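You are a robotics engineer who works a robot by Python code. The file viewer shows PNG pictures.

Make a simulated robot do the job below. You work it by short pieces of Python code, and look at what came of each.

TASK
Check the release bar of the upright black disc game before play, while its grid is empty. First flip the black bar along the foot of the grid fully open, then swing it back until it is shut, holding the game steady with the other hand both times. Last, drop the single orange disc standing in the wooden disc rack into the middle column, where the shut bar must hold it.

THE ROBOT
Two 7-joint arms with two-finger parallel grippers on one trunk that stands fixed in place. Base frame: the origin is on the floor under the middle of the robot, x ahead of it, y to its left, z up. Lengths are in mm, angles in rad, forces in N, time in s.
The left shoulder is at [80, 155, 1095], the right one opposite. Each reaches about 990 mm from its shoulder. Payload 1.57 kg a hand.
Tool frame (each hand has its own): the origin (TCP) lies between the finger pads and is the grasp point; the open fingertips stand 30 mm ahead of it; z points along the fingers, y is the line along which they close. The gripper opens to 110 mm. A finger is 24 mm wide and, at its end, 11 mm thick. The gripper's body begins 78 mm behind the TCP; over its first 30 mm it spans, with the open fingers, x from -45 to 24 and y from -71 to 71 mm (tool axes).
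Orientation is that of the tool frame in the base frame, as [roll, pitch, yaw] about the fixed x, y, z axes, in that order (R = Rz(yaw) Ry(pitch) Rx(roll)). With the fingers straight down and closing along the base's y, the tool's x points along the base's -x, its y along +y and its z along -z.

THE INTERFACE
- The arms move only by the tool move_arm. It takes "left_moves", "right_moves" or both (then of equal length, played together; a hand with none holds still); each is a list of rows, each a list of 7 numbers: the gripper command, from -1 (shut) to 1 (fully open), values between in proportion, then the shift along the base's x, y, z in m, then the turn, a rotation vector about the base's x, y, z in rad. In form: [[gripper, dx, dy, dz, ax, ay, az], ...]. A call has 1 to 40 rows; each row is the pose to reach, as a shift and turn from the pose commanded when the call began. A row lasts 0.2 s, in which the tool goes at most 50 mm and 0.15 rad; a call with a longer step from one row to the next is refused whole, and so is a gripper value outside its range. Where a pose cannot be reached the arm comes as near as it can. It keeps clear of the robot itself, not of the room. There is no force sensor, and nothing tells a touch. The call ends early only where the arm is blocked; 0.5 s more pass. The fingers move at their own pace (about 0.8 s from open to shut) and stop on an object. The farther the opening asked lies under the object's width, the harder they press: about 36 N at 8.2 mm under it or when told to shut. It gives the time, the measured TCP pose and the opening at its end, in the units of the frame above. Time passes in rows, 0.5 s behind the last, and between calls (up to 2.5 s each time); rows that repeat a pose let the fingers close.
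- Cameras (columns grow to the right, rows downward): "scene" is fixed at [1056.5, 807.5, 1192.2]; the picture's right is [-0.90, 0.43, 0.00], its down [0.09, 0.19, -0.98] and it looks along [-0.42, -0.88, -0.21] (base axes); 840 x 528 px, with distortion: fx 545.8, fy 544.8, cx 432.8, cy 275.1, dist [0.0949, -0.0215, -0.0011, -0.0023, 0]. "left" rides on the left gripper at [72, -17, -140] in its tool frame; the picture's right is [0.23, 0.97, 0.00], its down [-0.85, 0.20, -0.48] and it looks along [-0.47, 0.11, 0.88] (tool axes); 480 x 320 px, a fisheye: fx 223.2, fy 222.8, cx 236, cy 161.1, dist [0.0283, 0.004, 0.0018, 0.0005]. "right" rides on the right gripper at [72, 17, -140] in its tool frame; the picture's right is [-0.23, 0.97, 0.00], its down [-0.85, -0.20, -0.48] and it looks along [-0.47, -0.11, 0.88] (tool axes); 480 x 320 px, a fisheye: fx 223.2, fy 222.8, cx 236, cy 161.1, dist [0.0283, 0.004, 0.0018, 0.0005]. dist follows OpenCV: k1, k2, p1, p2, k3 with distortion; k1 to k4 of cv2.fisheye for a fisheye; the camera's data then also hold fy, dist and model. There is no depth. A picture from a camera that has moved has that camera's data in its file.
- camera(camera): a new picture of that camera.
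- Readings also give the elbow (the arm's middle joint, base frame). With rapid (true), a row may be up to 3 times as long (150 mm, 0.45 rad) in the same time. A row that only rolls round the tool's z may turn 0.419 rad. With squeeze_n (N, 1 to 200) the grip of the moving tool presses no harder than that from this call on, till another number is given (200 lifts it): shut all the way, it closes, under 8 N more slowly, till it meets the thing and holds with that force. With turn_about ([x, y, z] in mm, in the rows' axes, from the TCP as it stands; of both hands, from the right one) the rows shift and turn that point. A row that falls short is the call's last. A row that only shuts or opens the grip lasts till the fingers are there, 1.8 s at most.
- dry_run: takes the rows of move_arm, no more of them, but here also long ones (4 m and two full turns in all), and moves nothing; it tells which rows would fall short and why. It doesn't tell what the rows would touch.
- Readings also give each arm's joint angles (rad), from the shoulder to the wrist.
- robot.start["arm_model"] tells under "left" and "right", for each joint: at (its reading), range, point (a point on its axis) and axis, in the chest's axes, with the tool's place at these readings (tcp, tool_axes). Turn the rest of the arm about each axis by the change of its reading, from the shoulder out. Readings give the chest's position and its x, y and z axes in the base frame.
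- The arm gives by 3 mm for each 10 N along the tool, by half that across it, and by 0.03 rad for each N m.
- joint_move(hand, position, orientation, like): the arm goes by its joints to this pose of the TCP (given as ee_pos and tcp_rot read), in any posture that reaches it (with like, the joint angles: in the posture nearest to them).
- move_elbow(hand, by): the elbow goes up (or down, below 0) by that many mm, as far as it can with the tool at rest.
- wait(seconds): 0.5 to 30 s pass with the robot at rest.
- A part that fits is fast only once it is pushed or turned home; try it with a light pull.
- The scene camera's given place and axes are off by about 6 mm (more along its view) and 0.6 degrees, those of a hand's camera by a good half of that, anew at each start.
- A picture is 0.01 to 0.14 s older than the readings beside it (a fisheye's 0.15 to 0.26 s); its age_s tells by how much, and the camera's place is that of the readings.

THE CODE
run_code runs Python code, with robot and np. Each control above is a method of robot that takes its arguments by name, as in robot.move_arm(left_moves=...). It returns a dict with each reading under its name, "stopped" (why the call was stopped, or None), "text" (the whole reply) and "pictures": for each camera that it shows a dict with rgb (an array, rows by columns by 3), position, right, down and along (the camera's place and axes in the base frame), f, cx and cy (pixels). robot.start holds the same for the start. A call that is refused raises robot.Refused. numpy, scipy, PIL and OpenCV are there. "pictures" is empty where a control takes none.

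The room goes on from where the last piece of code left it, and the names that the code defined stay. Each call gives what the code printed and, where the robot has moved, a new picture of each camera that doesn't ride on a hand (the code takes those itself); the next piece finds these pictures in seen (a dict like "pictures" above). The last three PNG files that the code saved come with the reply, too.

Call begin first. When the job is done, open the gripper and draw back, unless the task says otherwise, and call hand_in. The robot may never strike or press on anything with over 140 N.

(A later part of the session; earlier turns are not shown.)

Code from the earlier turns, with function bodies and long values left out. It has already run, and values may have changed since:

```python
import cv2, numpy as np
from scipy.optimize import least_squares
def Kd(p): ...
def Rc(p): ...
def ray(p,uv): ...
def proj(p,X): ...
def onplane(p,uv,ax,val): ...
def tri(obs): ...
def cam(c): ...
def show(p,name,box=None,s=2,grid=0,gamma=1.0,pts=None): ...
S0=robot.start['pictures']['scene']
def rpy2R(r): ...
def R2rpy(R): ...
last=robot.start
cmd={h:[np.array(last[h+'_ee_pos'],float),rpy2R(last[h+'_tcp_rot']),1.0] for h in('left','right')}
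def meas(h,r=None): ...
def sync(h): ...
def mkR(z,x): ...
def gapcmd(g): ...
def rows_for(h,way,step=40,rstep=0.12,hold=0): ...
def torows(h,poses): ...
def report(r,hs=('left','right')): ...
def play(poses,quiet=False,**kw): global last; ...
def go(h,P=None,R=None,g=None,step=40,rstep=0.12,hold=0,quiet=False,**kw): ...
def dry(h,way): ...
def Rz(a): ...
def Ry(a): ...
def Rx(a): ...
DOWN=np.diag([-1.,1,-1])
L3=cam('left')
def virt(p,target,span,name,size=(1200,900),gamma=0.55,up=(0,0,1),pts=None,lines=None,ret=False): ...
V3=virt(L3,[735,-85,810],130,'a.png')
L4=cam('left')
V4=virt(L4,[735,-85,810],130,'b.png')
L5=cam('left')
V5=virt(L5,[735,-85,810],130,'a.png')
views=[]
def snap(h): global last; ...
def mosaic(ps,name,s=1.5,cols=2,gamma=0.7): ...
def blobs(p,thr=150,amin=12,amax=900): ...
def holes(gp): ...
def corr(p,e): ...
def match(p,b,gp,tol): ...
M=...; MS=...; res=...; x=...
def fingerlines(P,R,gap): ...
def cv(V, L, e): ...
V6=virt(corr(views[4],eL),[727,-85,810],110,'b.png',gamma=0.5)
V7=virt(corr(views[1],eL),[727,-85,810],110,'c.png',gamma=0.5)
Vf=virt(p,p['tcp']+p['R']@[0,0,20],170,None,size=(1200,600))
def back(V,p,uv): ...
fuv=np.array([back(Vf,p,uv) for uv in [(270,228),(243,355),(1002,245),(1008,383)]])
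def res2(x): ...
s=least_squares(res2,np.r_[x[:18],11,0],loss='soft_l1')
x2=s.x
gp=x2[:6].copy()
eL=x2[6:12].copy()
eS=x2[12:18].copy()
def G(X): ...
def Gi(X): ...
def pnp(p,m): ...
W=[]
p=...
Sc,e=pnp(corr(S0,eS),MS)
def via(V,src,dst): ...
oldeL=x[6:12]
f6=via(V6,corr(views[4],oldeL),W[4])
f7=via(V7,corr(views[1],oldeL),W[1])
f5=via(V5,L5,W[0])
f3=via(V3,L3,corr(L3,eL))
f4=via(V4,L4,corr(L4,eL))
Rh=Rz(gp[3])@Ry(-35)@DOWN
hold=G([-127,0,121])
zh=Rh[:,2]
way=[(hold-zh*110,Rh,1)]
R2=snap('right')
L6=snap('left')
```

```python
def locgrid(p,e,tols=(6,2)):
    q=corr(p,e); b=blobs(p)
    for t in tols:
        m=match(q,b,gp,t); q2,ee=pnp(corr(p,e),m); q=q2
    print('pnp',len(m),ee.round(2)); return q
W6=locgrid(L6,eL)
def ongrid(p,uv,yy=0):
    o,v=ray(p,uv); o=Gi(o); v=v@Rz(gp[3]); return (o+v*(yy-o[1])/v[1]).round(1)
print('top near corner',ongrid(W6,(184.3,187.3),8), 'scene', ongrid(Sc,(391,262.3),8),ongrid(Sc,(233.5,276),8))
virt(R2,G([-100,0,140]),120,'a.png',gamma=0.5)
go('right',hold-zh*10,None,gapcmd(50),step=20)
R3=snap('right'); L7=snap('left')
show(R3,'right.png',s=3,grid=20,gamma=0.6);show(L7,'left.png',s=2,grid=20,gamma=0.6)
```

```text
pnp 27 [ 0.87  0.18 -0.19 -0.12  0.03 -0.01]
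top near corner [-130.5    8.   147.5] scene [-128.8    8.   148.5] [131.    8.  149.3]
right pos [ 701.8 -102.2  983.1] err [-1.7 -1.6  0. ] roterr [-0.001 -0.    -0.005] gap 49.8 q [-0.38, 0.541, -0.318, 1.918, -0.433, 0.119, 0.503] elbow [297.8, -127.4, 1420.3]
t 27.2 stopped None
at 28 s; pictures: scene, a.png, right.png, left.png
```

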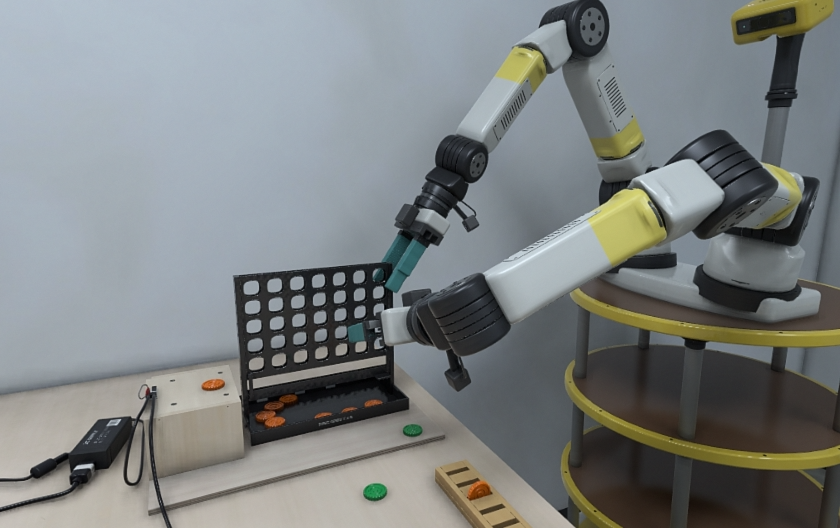

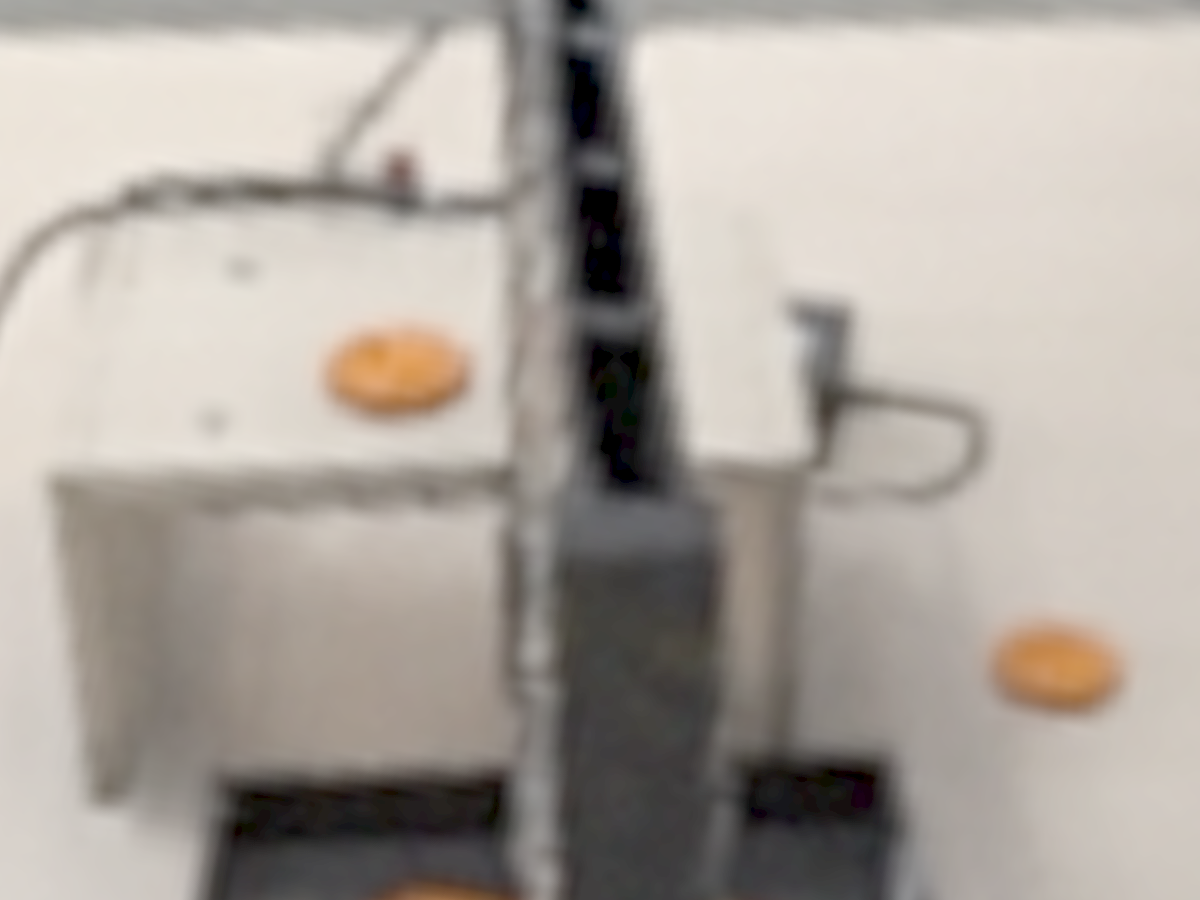

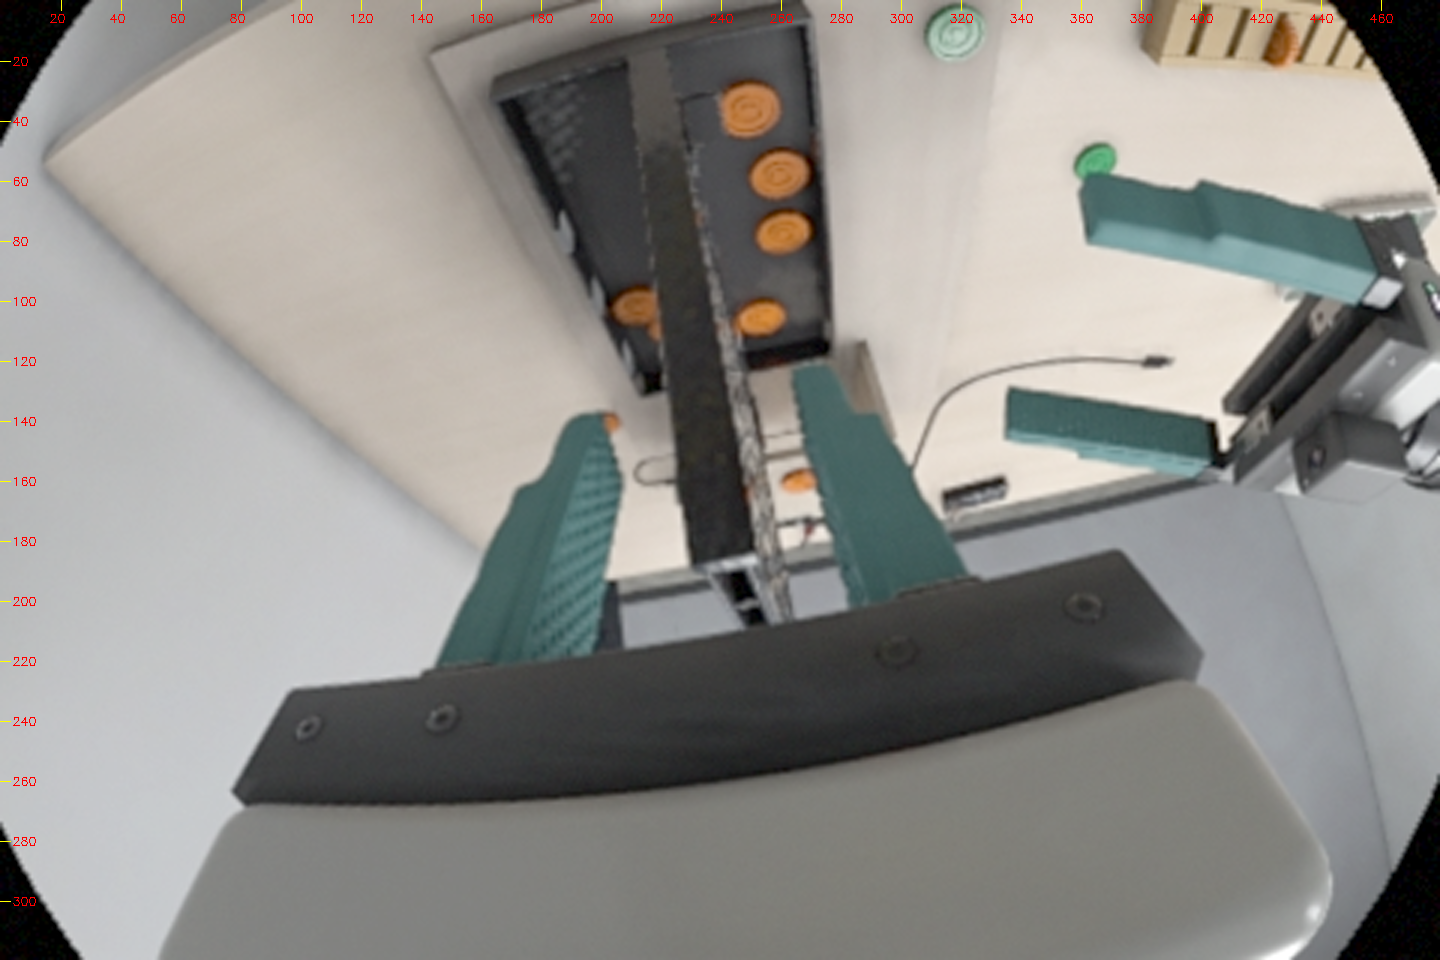

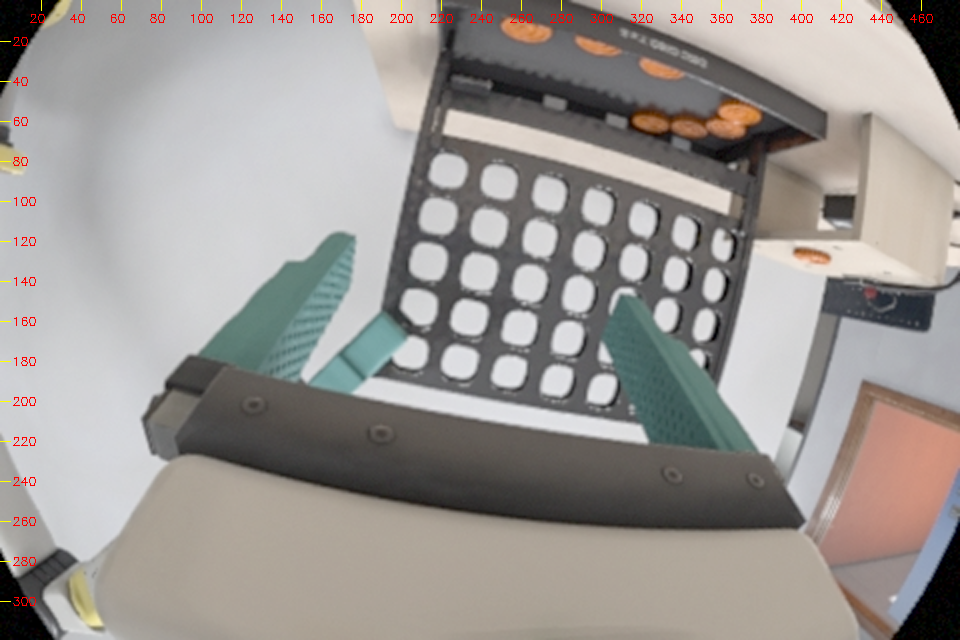

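```python
go('right',hold,None,gapcmd(28),step=10,hold=2)
R4=snap('right')
go('right',g=-1,hold=6,squeeze_n=25)
R5=snap('right'); L8=snap('left')
W8=locgrid(L8,eL)
show(R4,'a.png',box=(160,60,320,220),s=5,grid=20,gamma=0.6)
show(R5,'right.png',s=3,grid=20,gamma=0.6);show(L8,'left.png',s=2,grid=20,gamma=0.6)
```

```text
right pos [ 707.8 -100.1  973.9] err [-1.5  0.4 -1. ] roterr [-0.001  0.001 -0.004] gap 27.9 q [-0.375, 0.567, -0.316, 1.904, -0.429, 0.106, 0.504] elbow [308.9, -126.6, 1412.4]
t 29.1 stopped None
right pos [ 707.5 -100.1  974.3] err [-1.8  0.4 -0.6] roterr [ 0.     0.002 -0.002] gap 16.5 q [-0.37, 0.565, -0.309, 1.904, -0.429, 0.108, 0.501] elbow [307.3, -128.4, 1409.5]
t 32.4 stopped None
pnp 25 [ 0.87  0.28 -0.9  -0.12  0.01 -0.03]
at 33 s; pictures: scene, a.png, right.png, left.png
```

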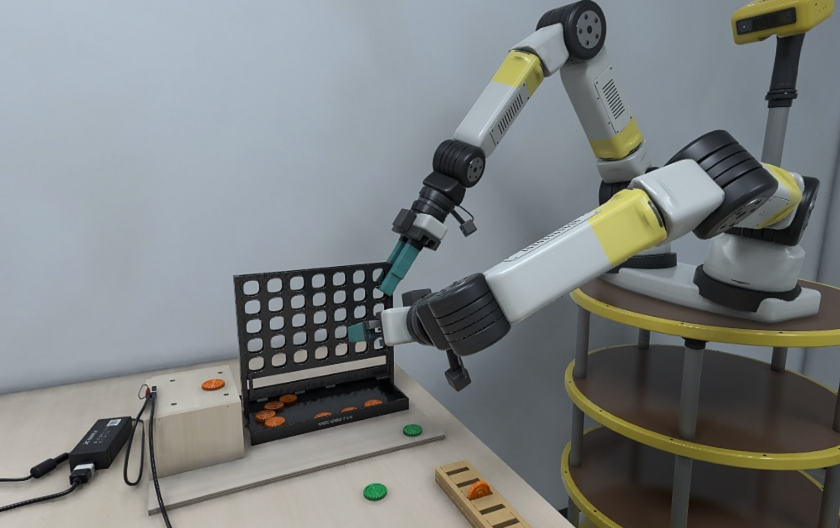

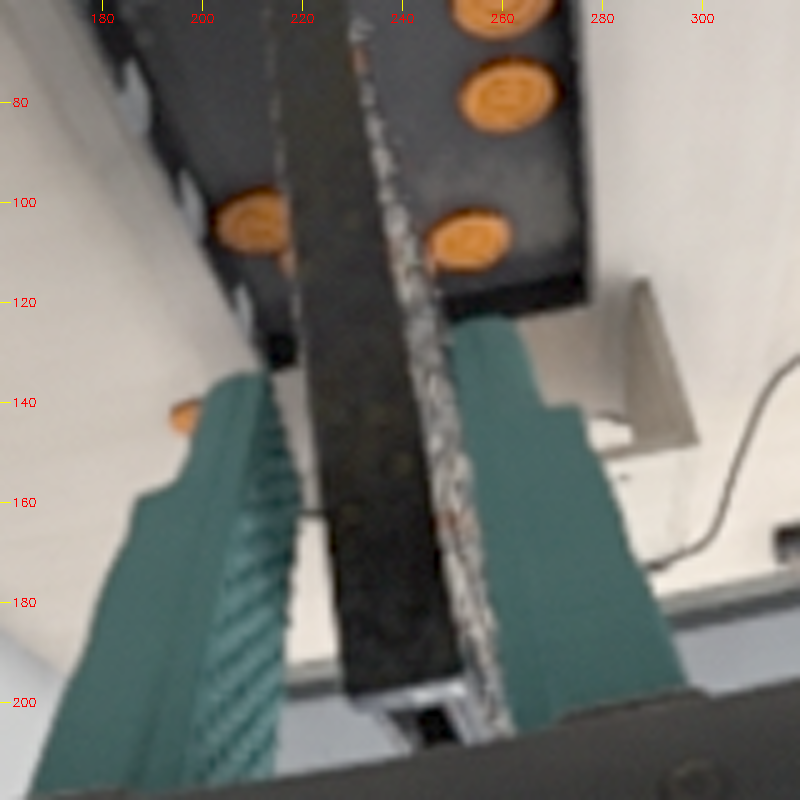

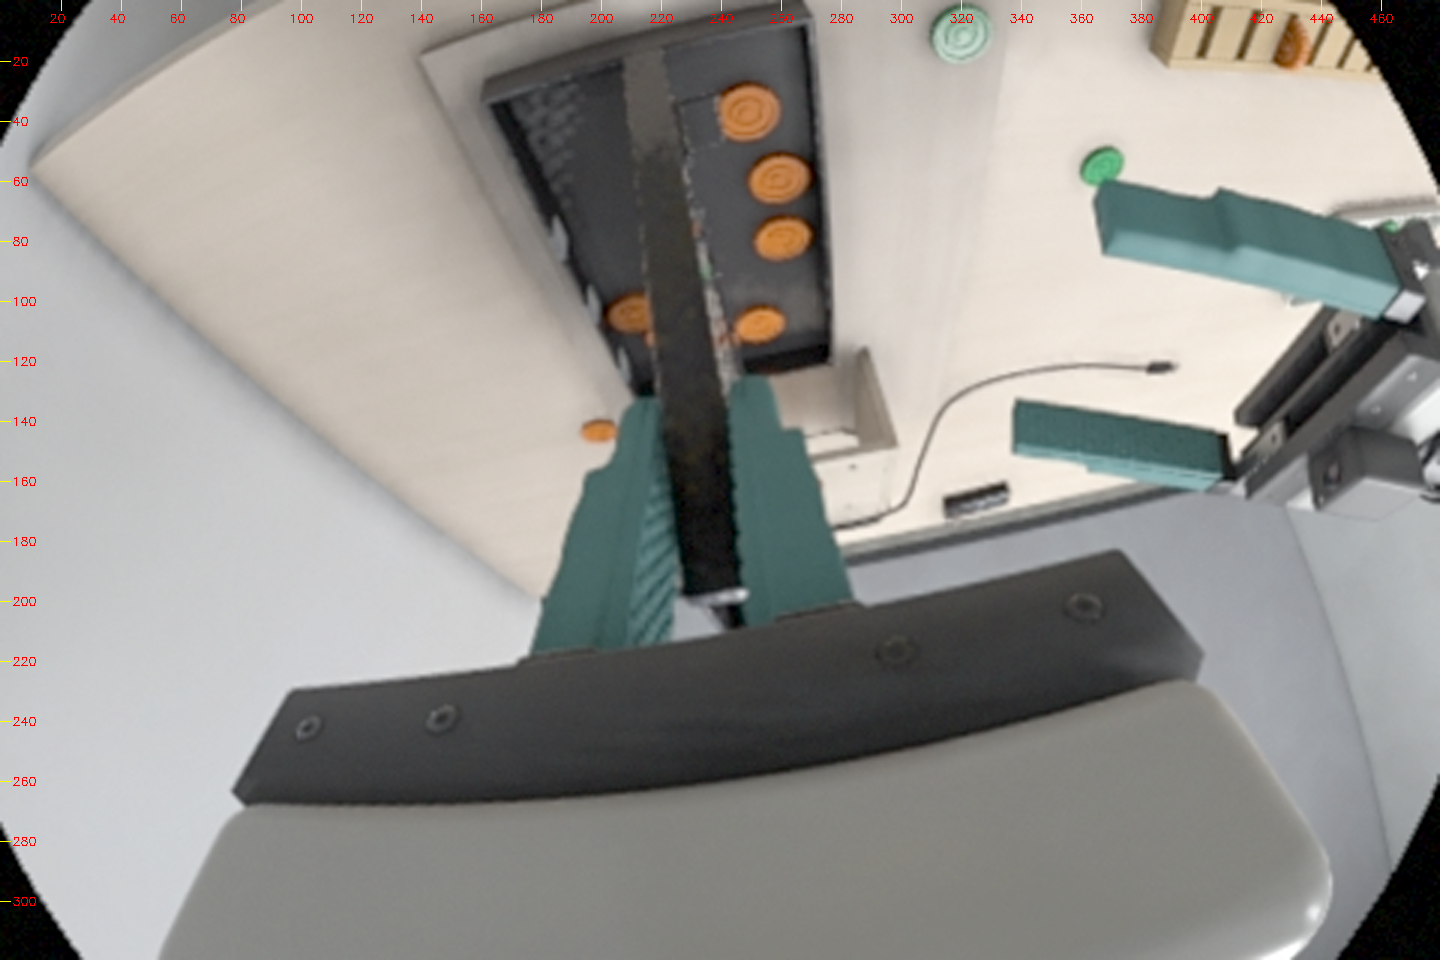

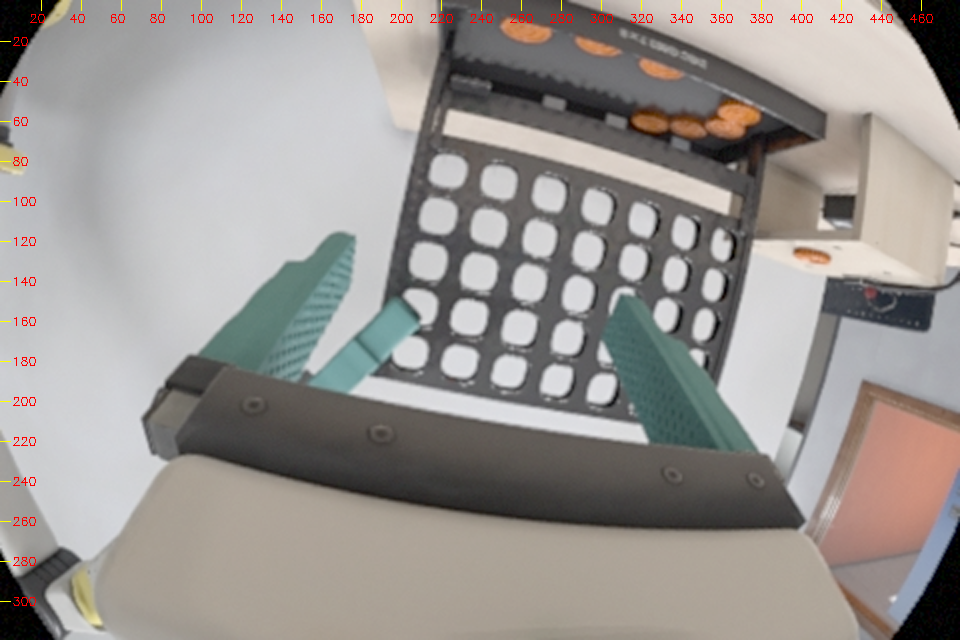

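```python
print('tray rim',Gi(tri([(Sc,(408.3,397.5)),(W[0],(223,61.5))])[0]), 'tray foot',Gi(tri([(Sc,(408.5,408.5)),(W[0],(226,44))])[0]))
def Ra(al): return Rz(gp[3]-90)@Ry(-(90-al))@DOWN
Hy,Hz=9.,-16.
def barpt(th,dy,dz,xx):
    c,s_=np.cos(np.radians(th)),np.sin(np.radians(th))
    return G([xx,Hy+c*dy-s_*dz,Hz+s_*dy+c*dz])
CT=np.array([-5.6,0,25.5]); TX=-105.3
def grasp(th,al): 
    R=Ra(al); return barpt(th,12,-41,TX)-R@CT,R
def barlines(th):
    L=[]
    L.append([barpt(th,a,b,c) for a,b,c in [(2,-39,-118.4),(18,-39,-118.4),(18,-39,-92.2),(2,-39,-92.2)]])
    L.append([barpt(th,a,b,c) for a,b,c in [(2,-43,-118.4),(18,-43,-118.4),(18,-43,-92.2),(2,-43,-92.2)]])
    L.append([barpt(th,2,-25,c) for c in np.linspace(-122,122,12)]+[barpt(th,2,-43,c) for c in np.linspace(122,-122,12)]+[barpt(th,2,0,-122)])
    L.append([barpt(th,2,0,122),barpt(th,2,-25,122)])
    return [np.array(l) for l in L]
P,R=grasp(0,38); print(P)
way=[(P-R[:,2]*70,R,gapcmd(46)),(P-R[:,2]*28,R,gapcmd(46))]
dry('left',way)
play({'left':rows_for('left',way,step=20)})
L9=snap('left'); R6=cam('right')
p=corr(L9,eL)
virt(p,barpt(0,10,-35,TX),120,'a.png',lines=barlines(0)+fingerlines(p['tcp'],p['R'],p['gap']))
show(R6,'right.png',box=(180,0,360,120),s=7,grid=20,gamma=0.55)
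```

```text
tray rim [-129.81707416   76.13813108  -80.25928887] tray foot [-131.47835864   73.17162912 -102.35928887]
[730.06090801 -55.48588897 808.14579627]
every row is in reach
left pos [727.8 -35.5 825.1] err [-1.8 -2.1 -0.3] roterr [ 0.004 -0.    -0.003] gap 46.7 q [0.305, 1.246, 0.515, 1.222, 0.353, 0.822, -1.92] elbow [452.3, 264.6, 1173.6]
t 35.4 stopped None
at 36 s; pictures: scene, a.png, right.png
```

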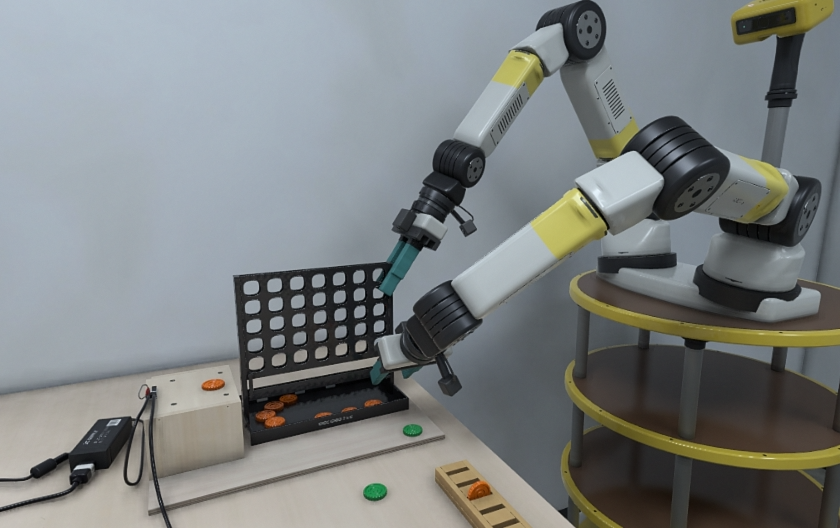

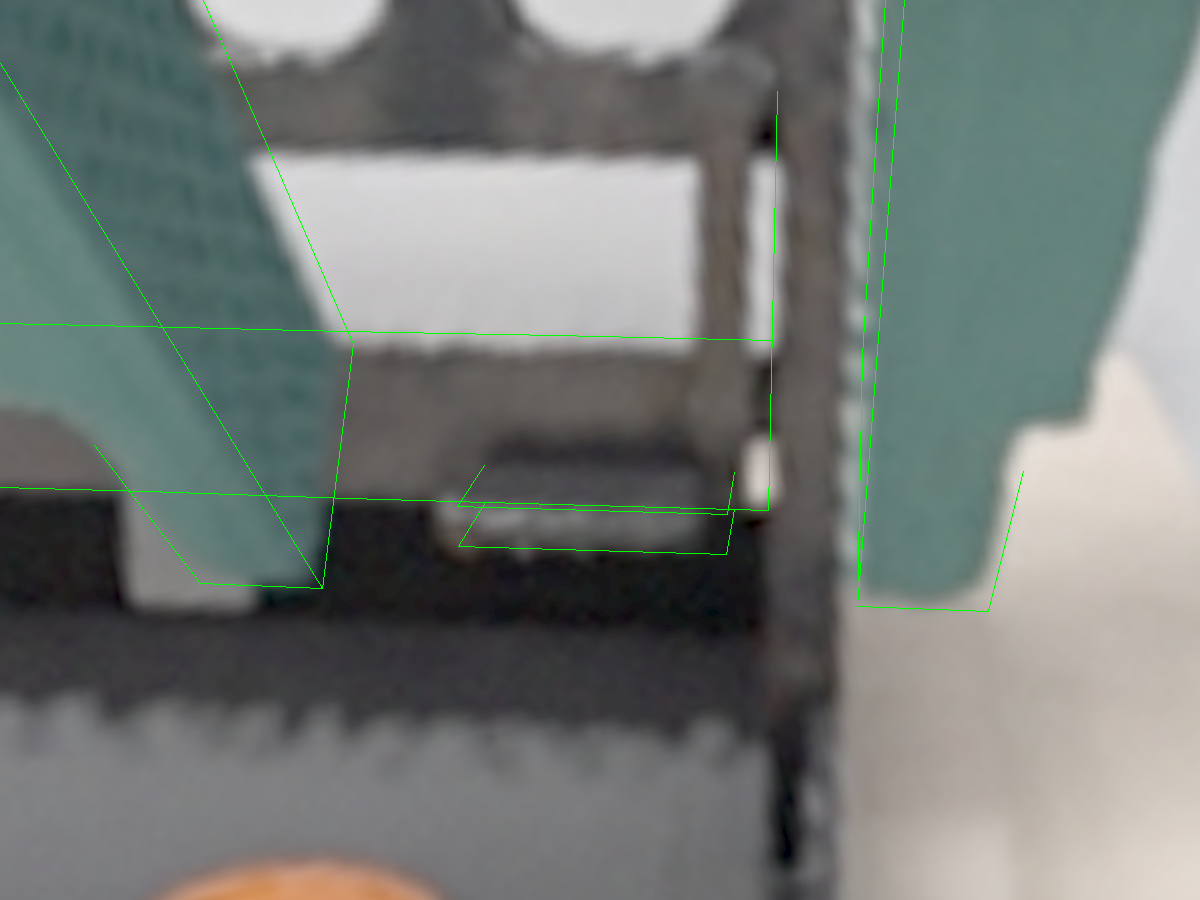

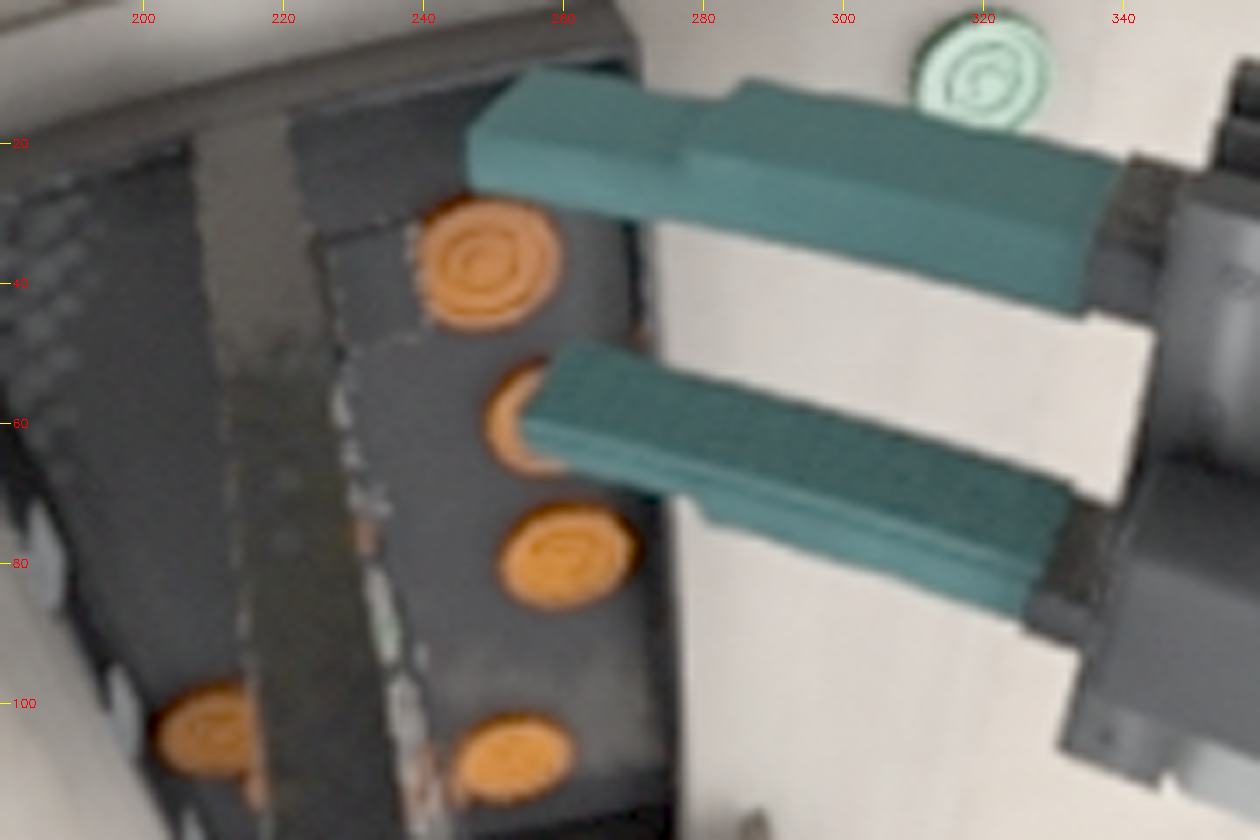

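```python
TX=-103.8
off=np.array([1.8,1.0,0.3])
P,R=grasp(0,38)
go('left',P+off-R[:,2]*6+[0,0,0],R,gapcmd(42),step=6)
def look(th,name='a.png',sp=120,lines=True):
    global Lx,Rx_,Sx
    Lx=snap('left'); Rx_=cam('right'); p=corr(Lx,eL)
    virt(p,barpt(th,6,-30,TX),sp,name,lines=(barlines(th) if lines else None),size=(1000,750))
    show(Rx_,'right.png',box=(180,0,360,120),s=7,grid=20,gamma=0.55)
    print('tcp',Lx['tcp'],'right',last['right_ee_pos'],last['right_finger_gap'],'lgap',last['left_finger_gap'])
look(0)
```

```text
left pos [730.9 -49.3 811.6] err [-2.4  0.4 -0.5] roterr [ 0.002  0.002 -0.003] gap 42.4 q [0.278, 1.285, 0.513, 1.183, 0.349, 0.813, -1.911] elbow [455.9, 254.8, 1157.5]
t 37.0 stopped None
tcp [730.9 -49.  811.9] right [707.5, -100.3, 974.3] 16.5 lgap 42.4
at 38 s; pictures: scene, a.png, right.png
```

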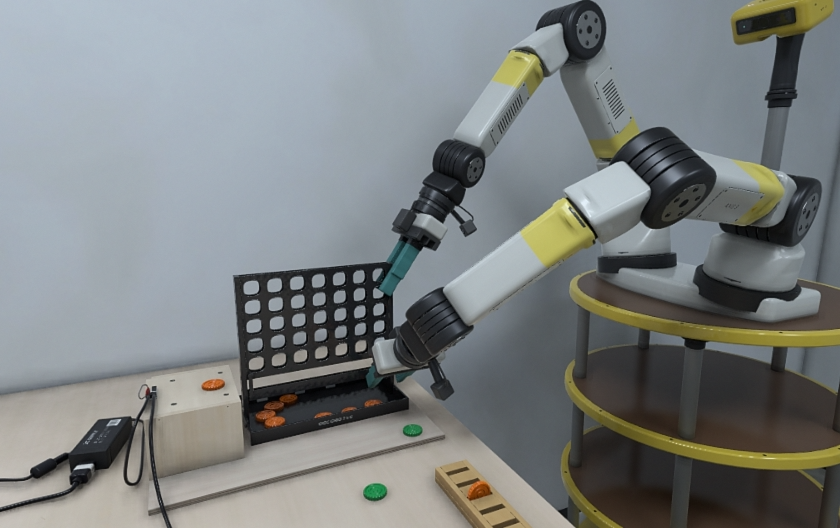

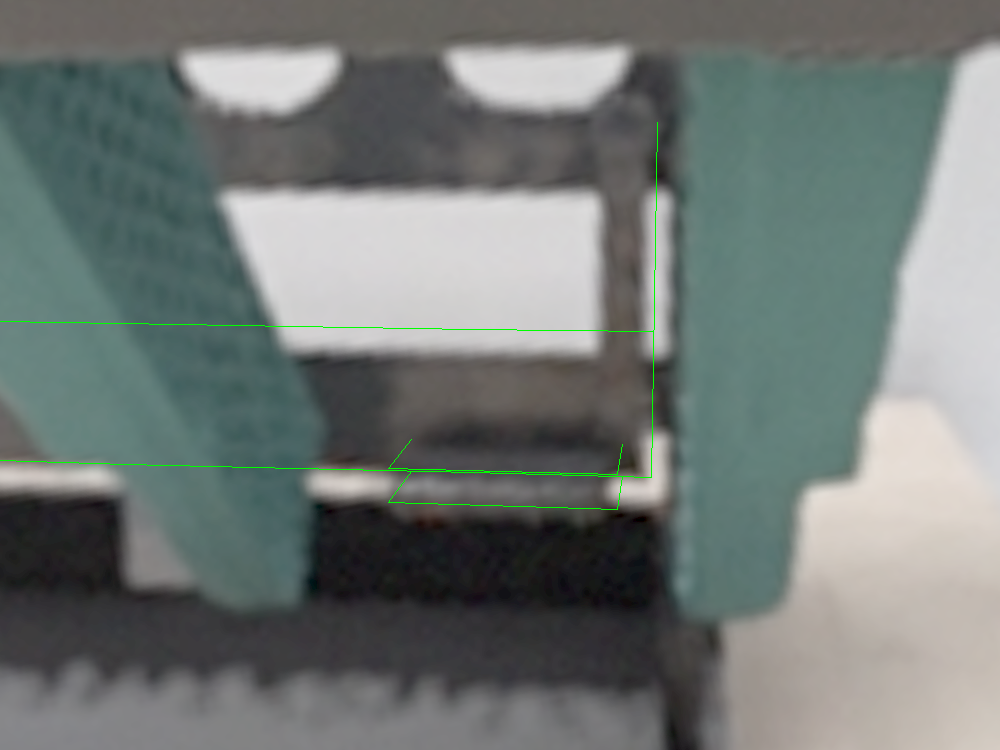

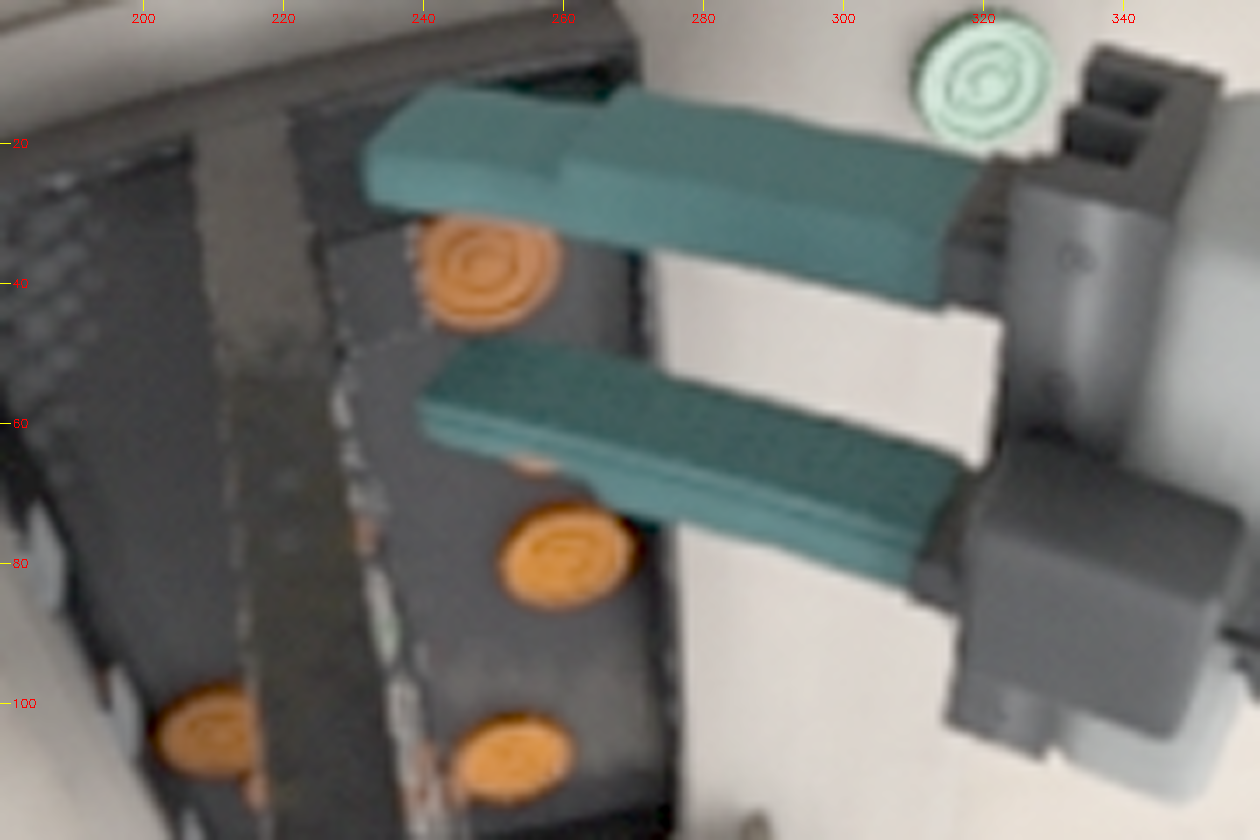

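```python
off=np.array([2.5,-0.8,0.8])
go('left',P+off,R,gapcmd(36),step=4,hold=1)
go('left',g=-1,hold=8,squeeze_n=8)
look(0)
```

```text
left pos [732.  -56.8 809.6] err [-2.1 -0.5  0.7] roterr [ 0.002  0.004 -0.006] gap 35.4 q [0.267, 1.295, 0.513, 1.173, 0.349, 0.808, -1.908] elbow [457.2, 248.0, 1156.3]
t 38.2 stopped None
left pos [732.9 -56.8 809.2] err [-1.2 -0.5  0.3] roterr [-0.002  0.    -0.003] gap 25.7 q [0.271, 1.293, 0.518, 1.178, 0.351, 0.805, -1.913] elbow [454.7, 253.9, 1154.3]
t 41.0 stopped None
tcp [732.9 -56.8 809.2] right [707.5, -100.5, 974.2] 16.5 lgap 25.7
at 42 s; pictures: scene, a.png, right.png
```

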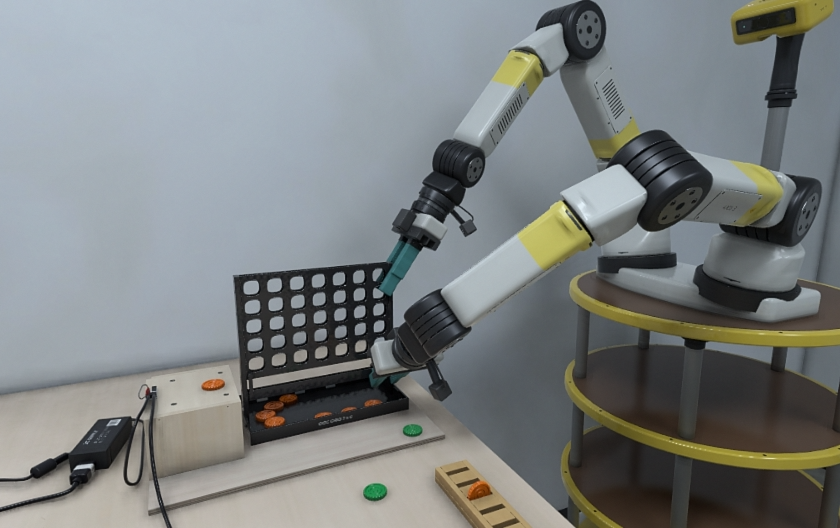

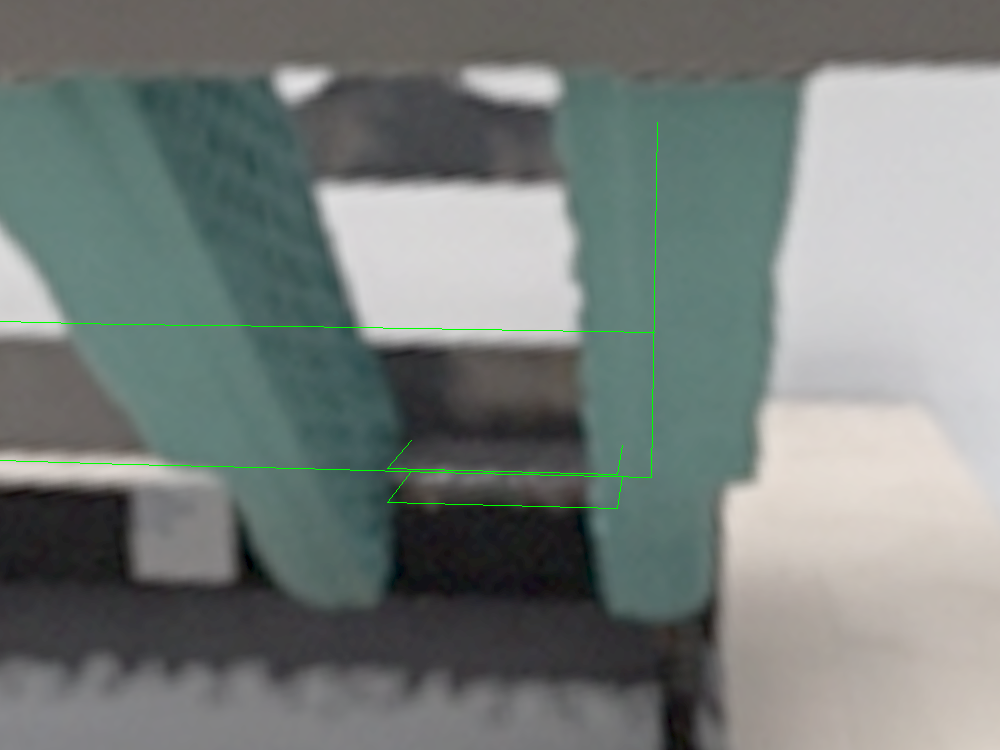

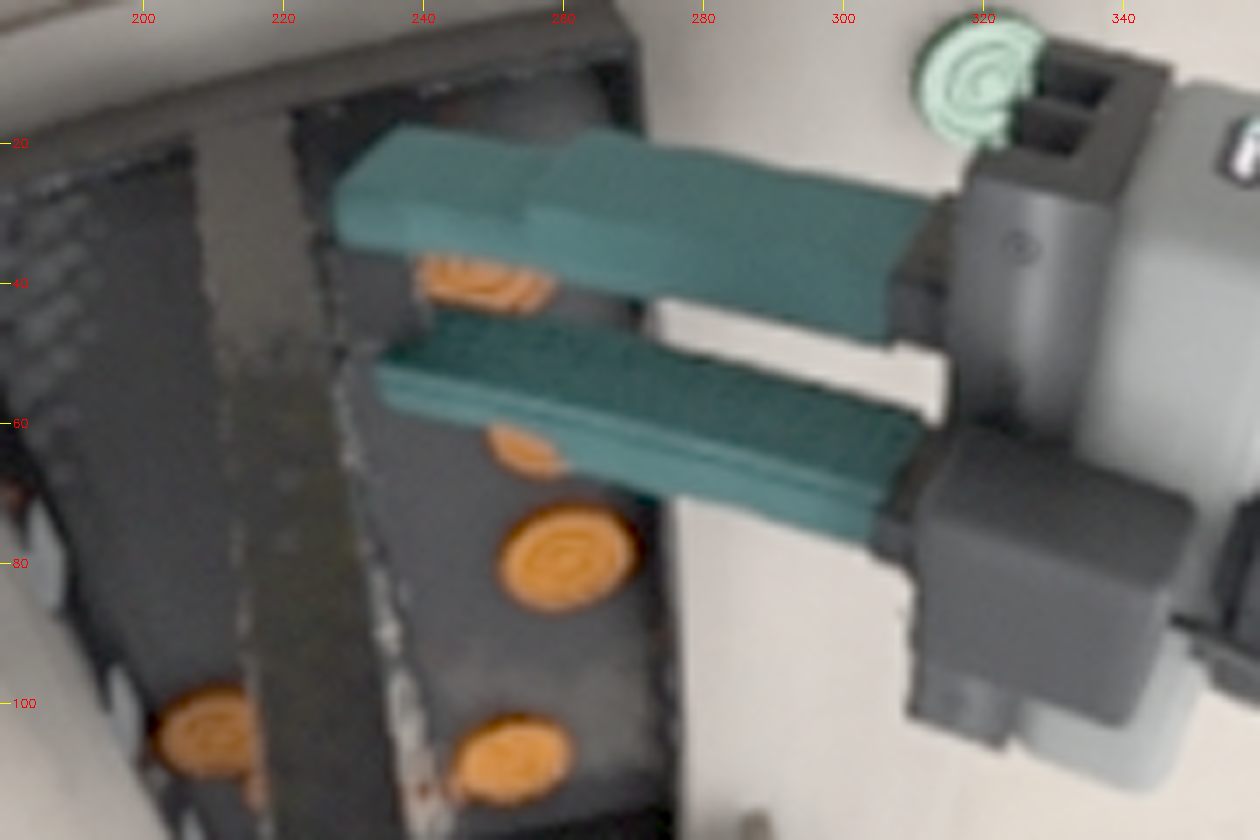

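```python
def alpha(th): return 38+th*0.2
TH=0.
def swing(th1,dth=2.5,hold=1):
    global TH
    n=max(1,int(np.ceil(abs(th1-TH)/dth))); poses=[]
    for t in np.linspace(TH,th1,n+1)[1:]:
        P,R=grasp(t,alpha(t)); poses.append((P+off,R,cmd['left'][2]))
    poses+=[poses[-1]]*hold
    r=play({'left':poses}); TH=th1; return r
def look2(th):
    global Sx
    look(th); Sx=cam('scene'); q=dict(Sc); q['rgb']=Sx['rgb']
    virt(q,G([20,20,-30]),340,'b.png',size=(1400,600),gamma=0.5,lines=barlines(th))
Pend,Rend=grasp(100,alpha(100)); dry('left',[(Pend,Rend,None)])
swing(20); look2(20)
```

```text
every row is in reach
left pos [732.7 -44.2 815.8] err [-1.1 -0.4 -1.3] roterr [-0.001  0.003 -0.006] gap 25.7 q [0.246, 1.246, 0.473, 1.189, 0.323, 0.813, -1.862] elbow [456.3, 246.0, 1172.4]
t 43.4 stopped None
tcp [732.7 -43.9 816. ] right [708.2, -99.9, 974.2] 16.5 lgap 25.7
at 44 s; pictures: scene, a.png, right.png, b.png
```

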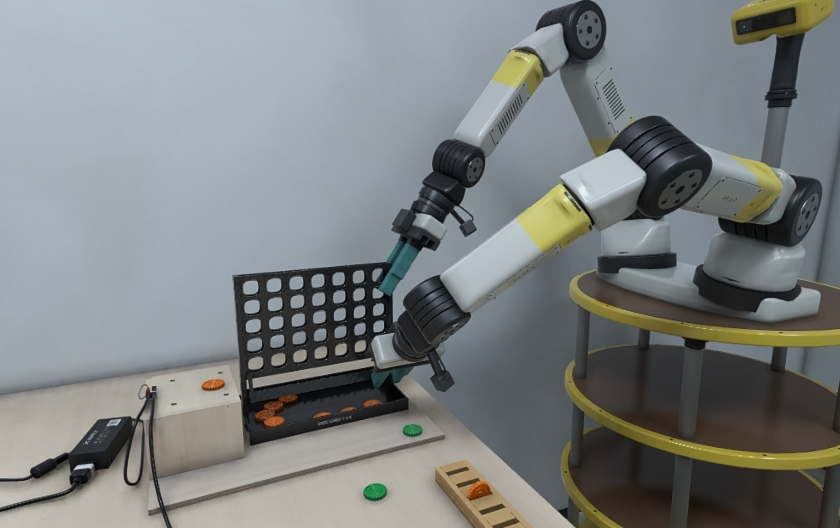

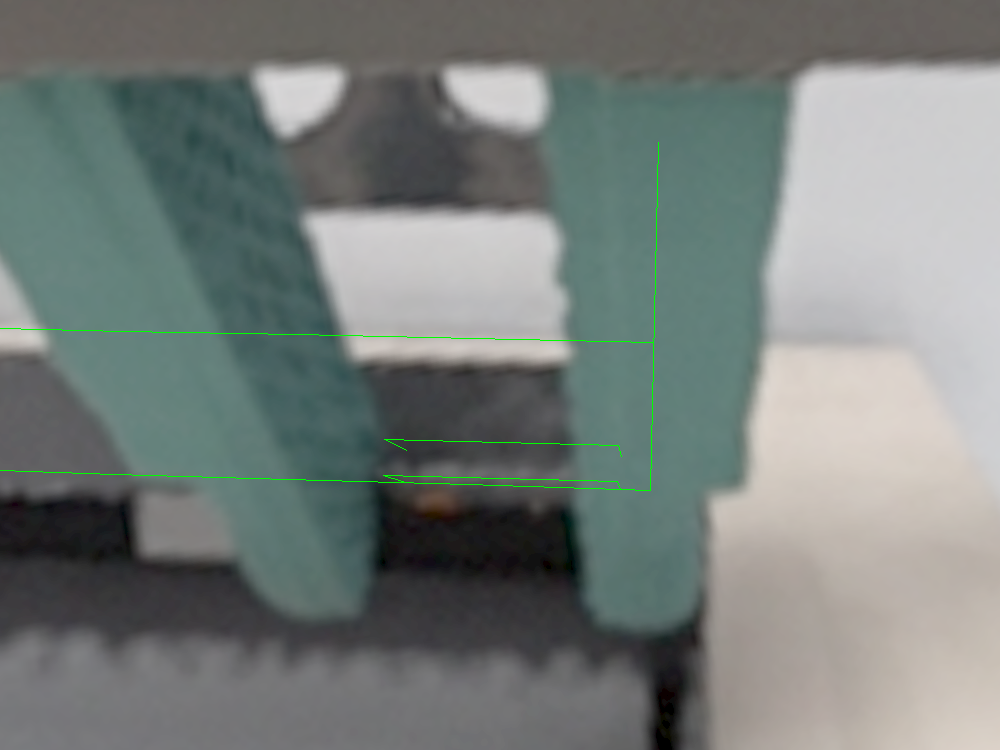

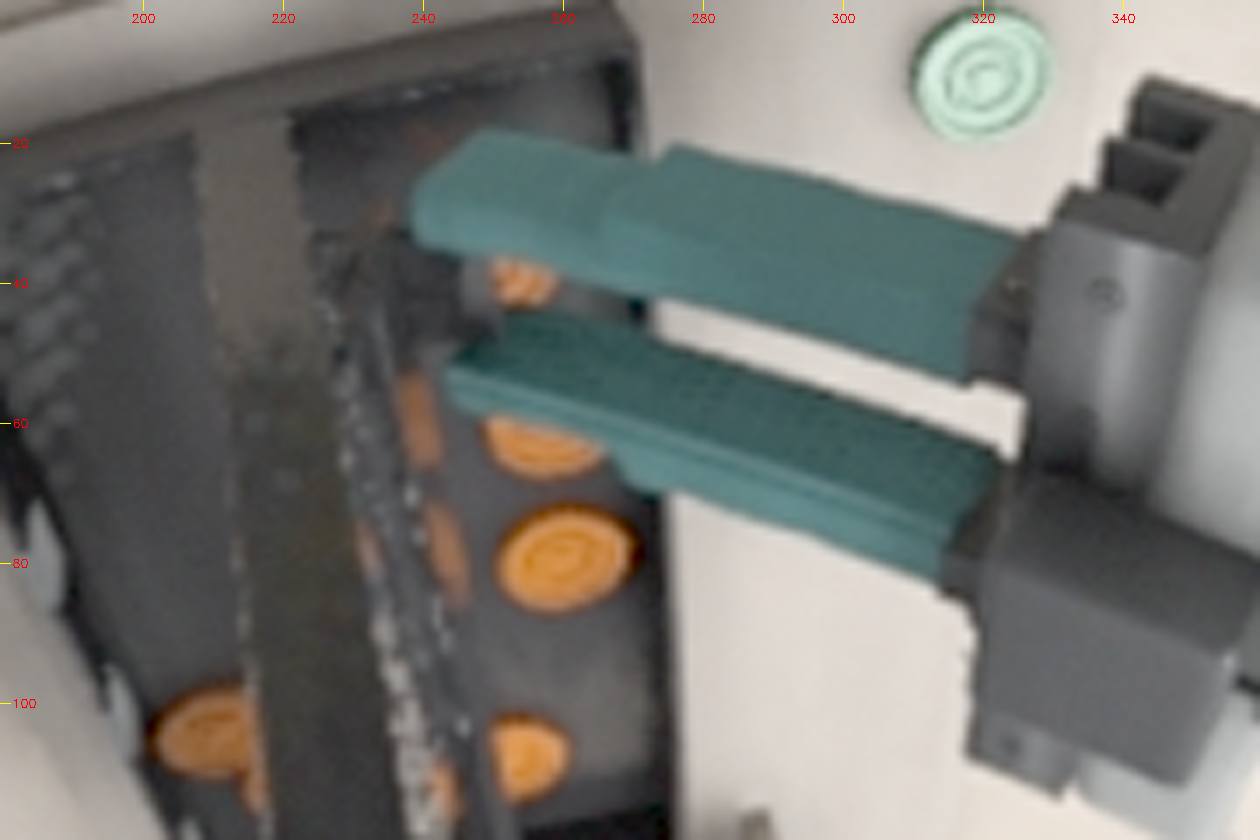

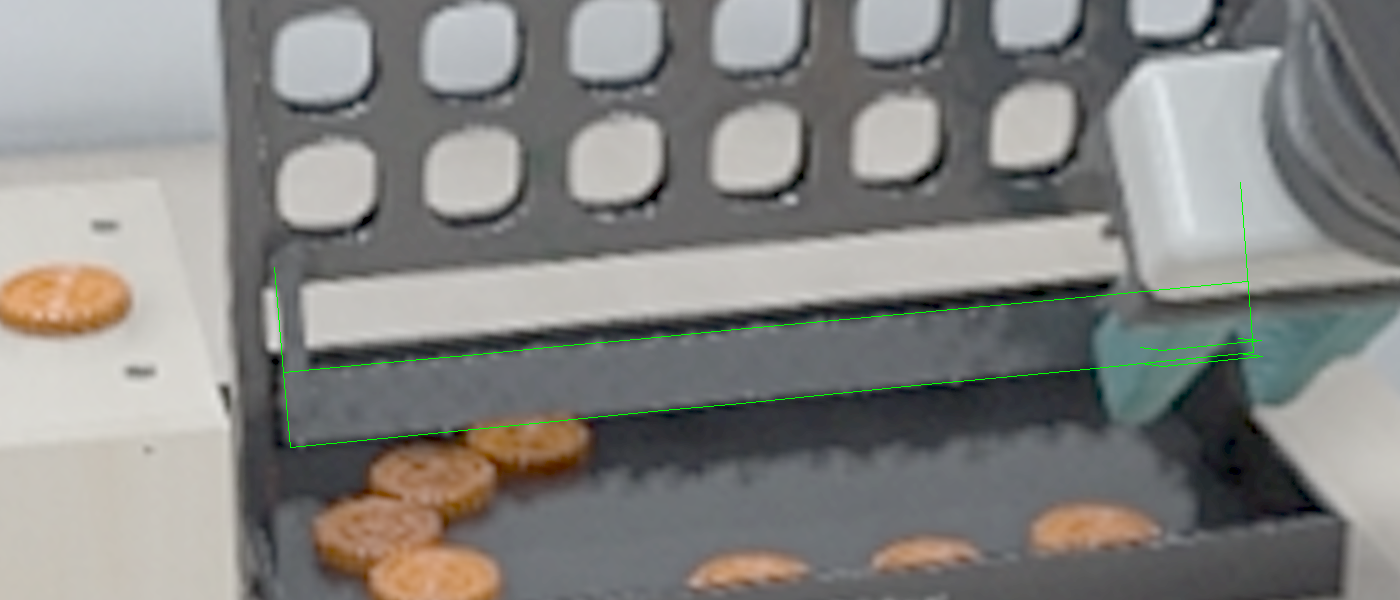

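```python
def gameshift():
    b=blobs(Sx,thr=110); m=match(Sc,b,gp,3); d=m[:,1:]-proj(Sc,holes(gp)[m[:,0].astype(int)])
    I=m[:,0].astype(int); print('game shift px all',d.mean(0).round(2),'near',d[I%7<3].mean(0).round(2),'far',d[I%7>3].mean(0).round(2),'top',d[I//7>2].mean(0).round(2),'bot',d[I//7<2].mean(0).round(2),len(m))
gameshift()
swing(45); look2(45); gameshift()
```

```text
game shift px all [-0.54 -0.2 ] near [-0.46 -0.1 ] far [-0.59 -0.28] top [-0.52 -0.19] bot [-0.56 -0.21] 32
left pos [730.8 -34.3 832.3] err [-2.8 -1.5 -0.7] roterr [ 0.003 -0.002 -0.005] gap 25.7 q [0.208, 1.171, 0.417, 1.223, 0.286, 0.808, -1.796] elbow [449.4, 233.5, 1201.4]
t 46.6 stopped None
tcp [730.7 -34.3 832.3] right [706.7, -101.5, 973.7] 16.5 lgap 25.9
game shift px all [-0.23 -0.38] near [-0.22 -0.26] far [-0.23 -0.46] top [-0.19 -0.35] bot [-0.26 -0.42] 31
at 47 s; pictures: scene, a.png, right.png, b.png
```

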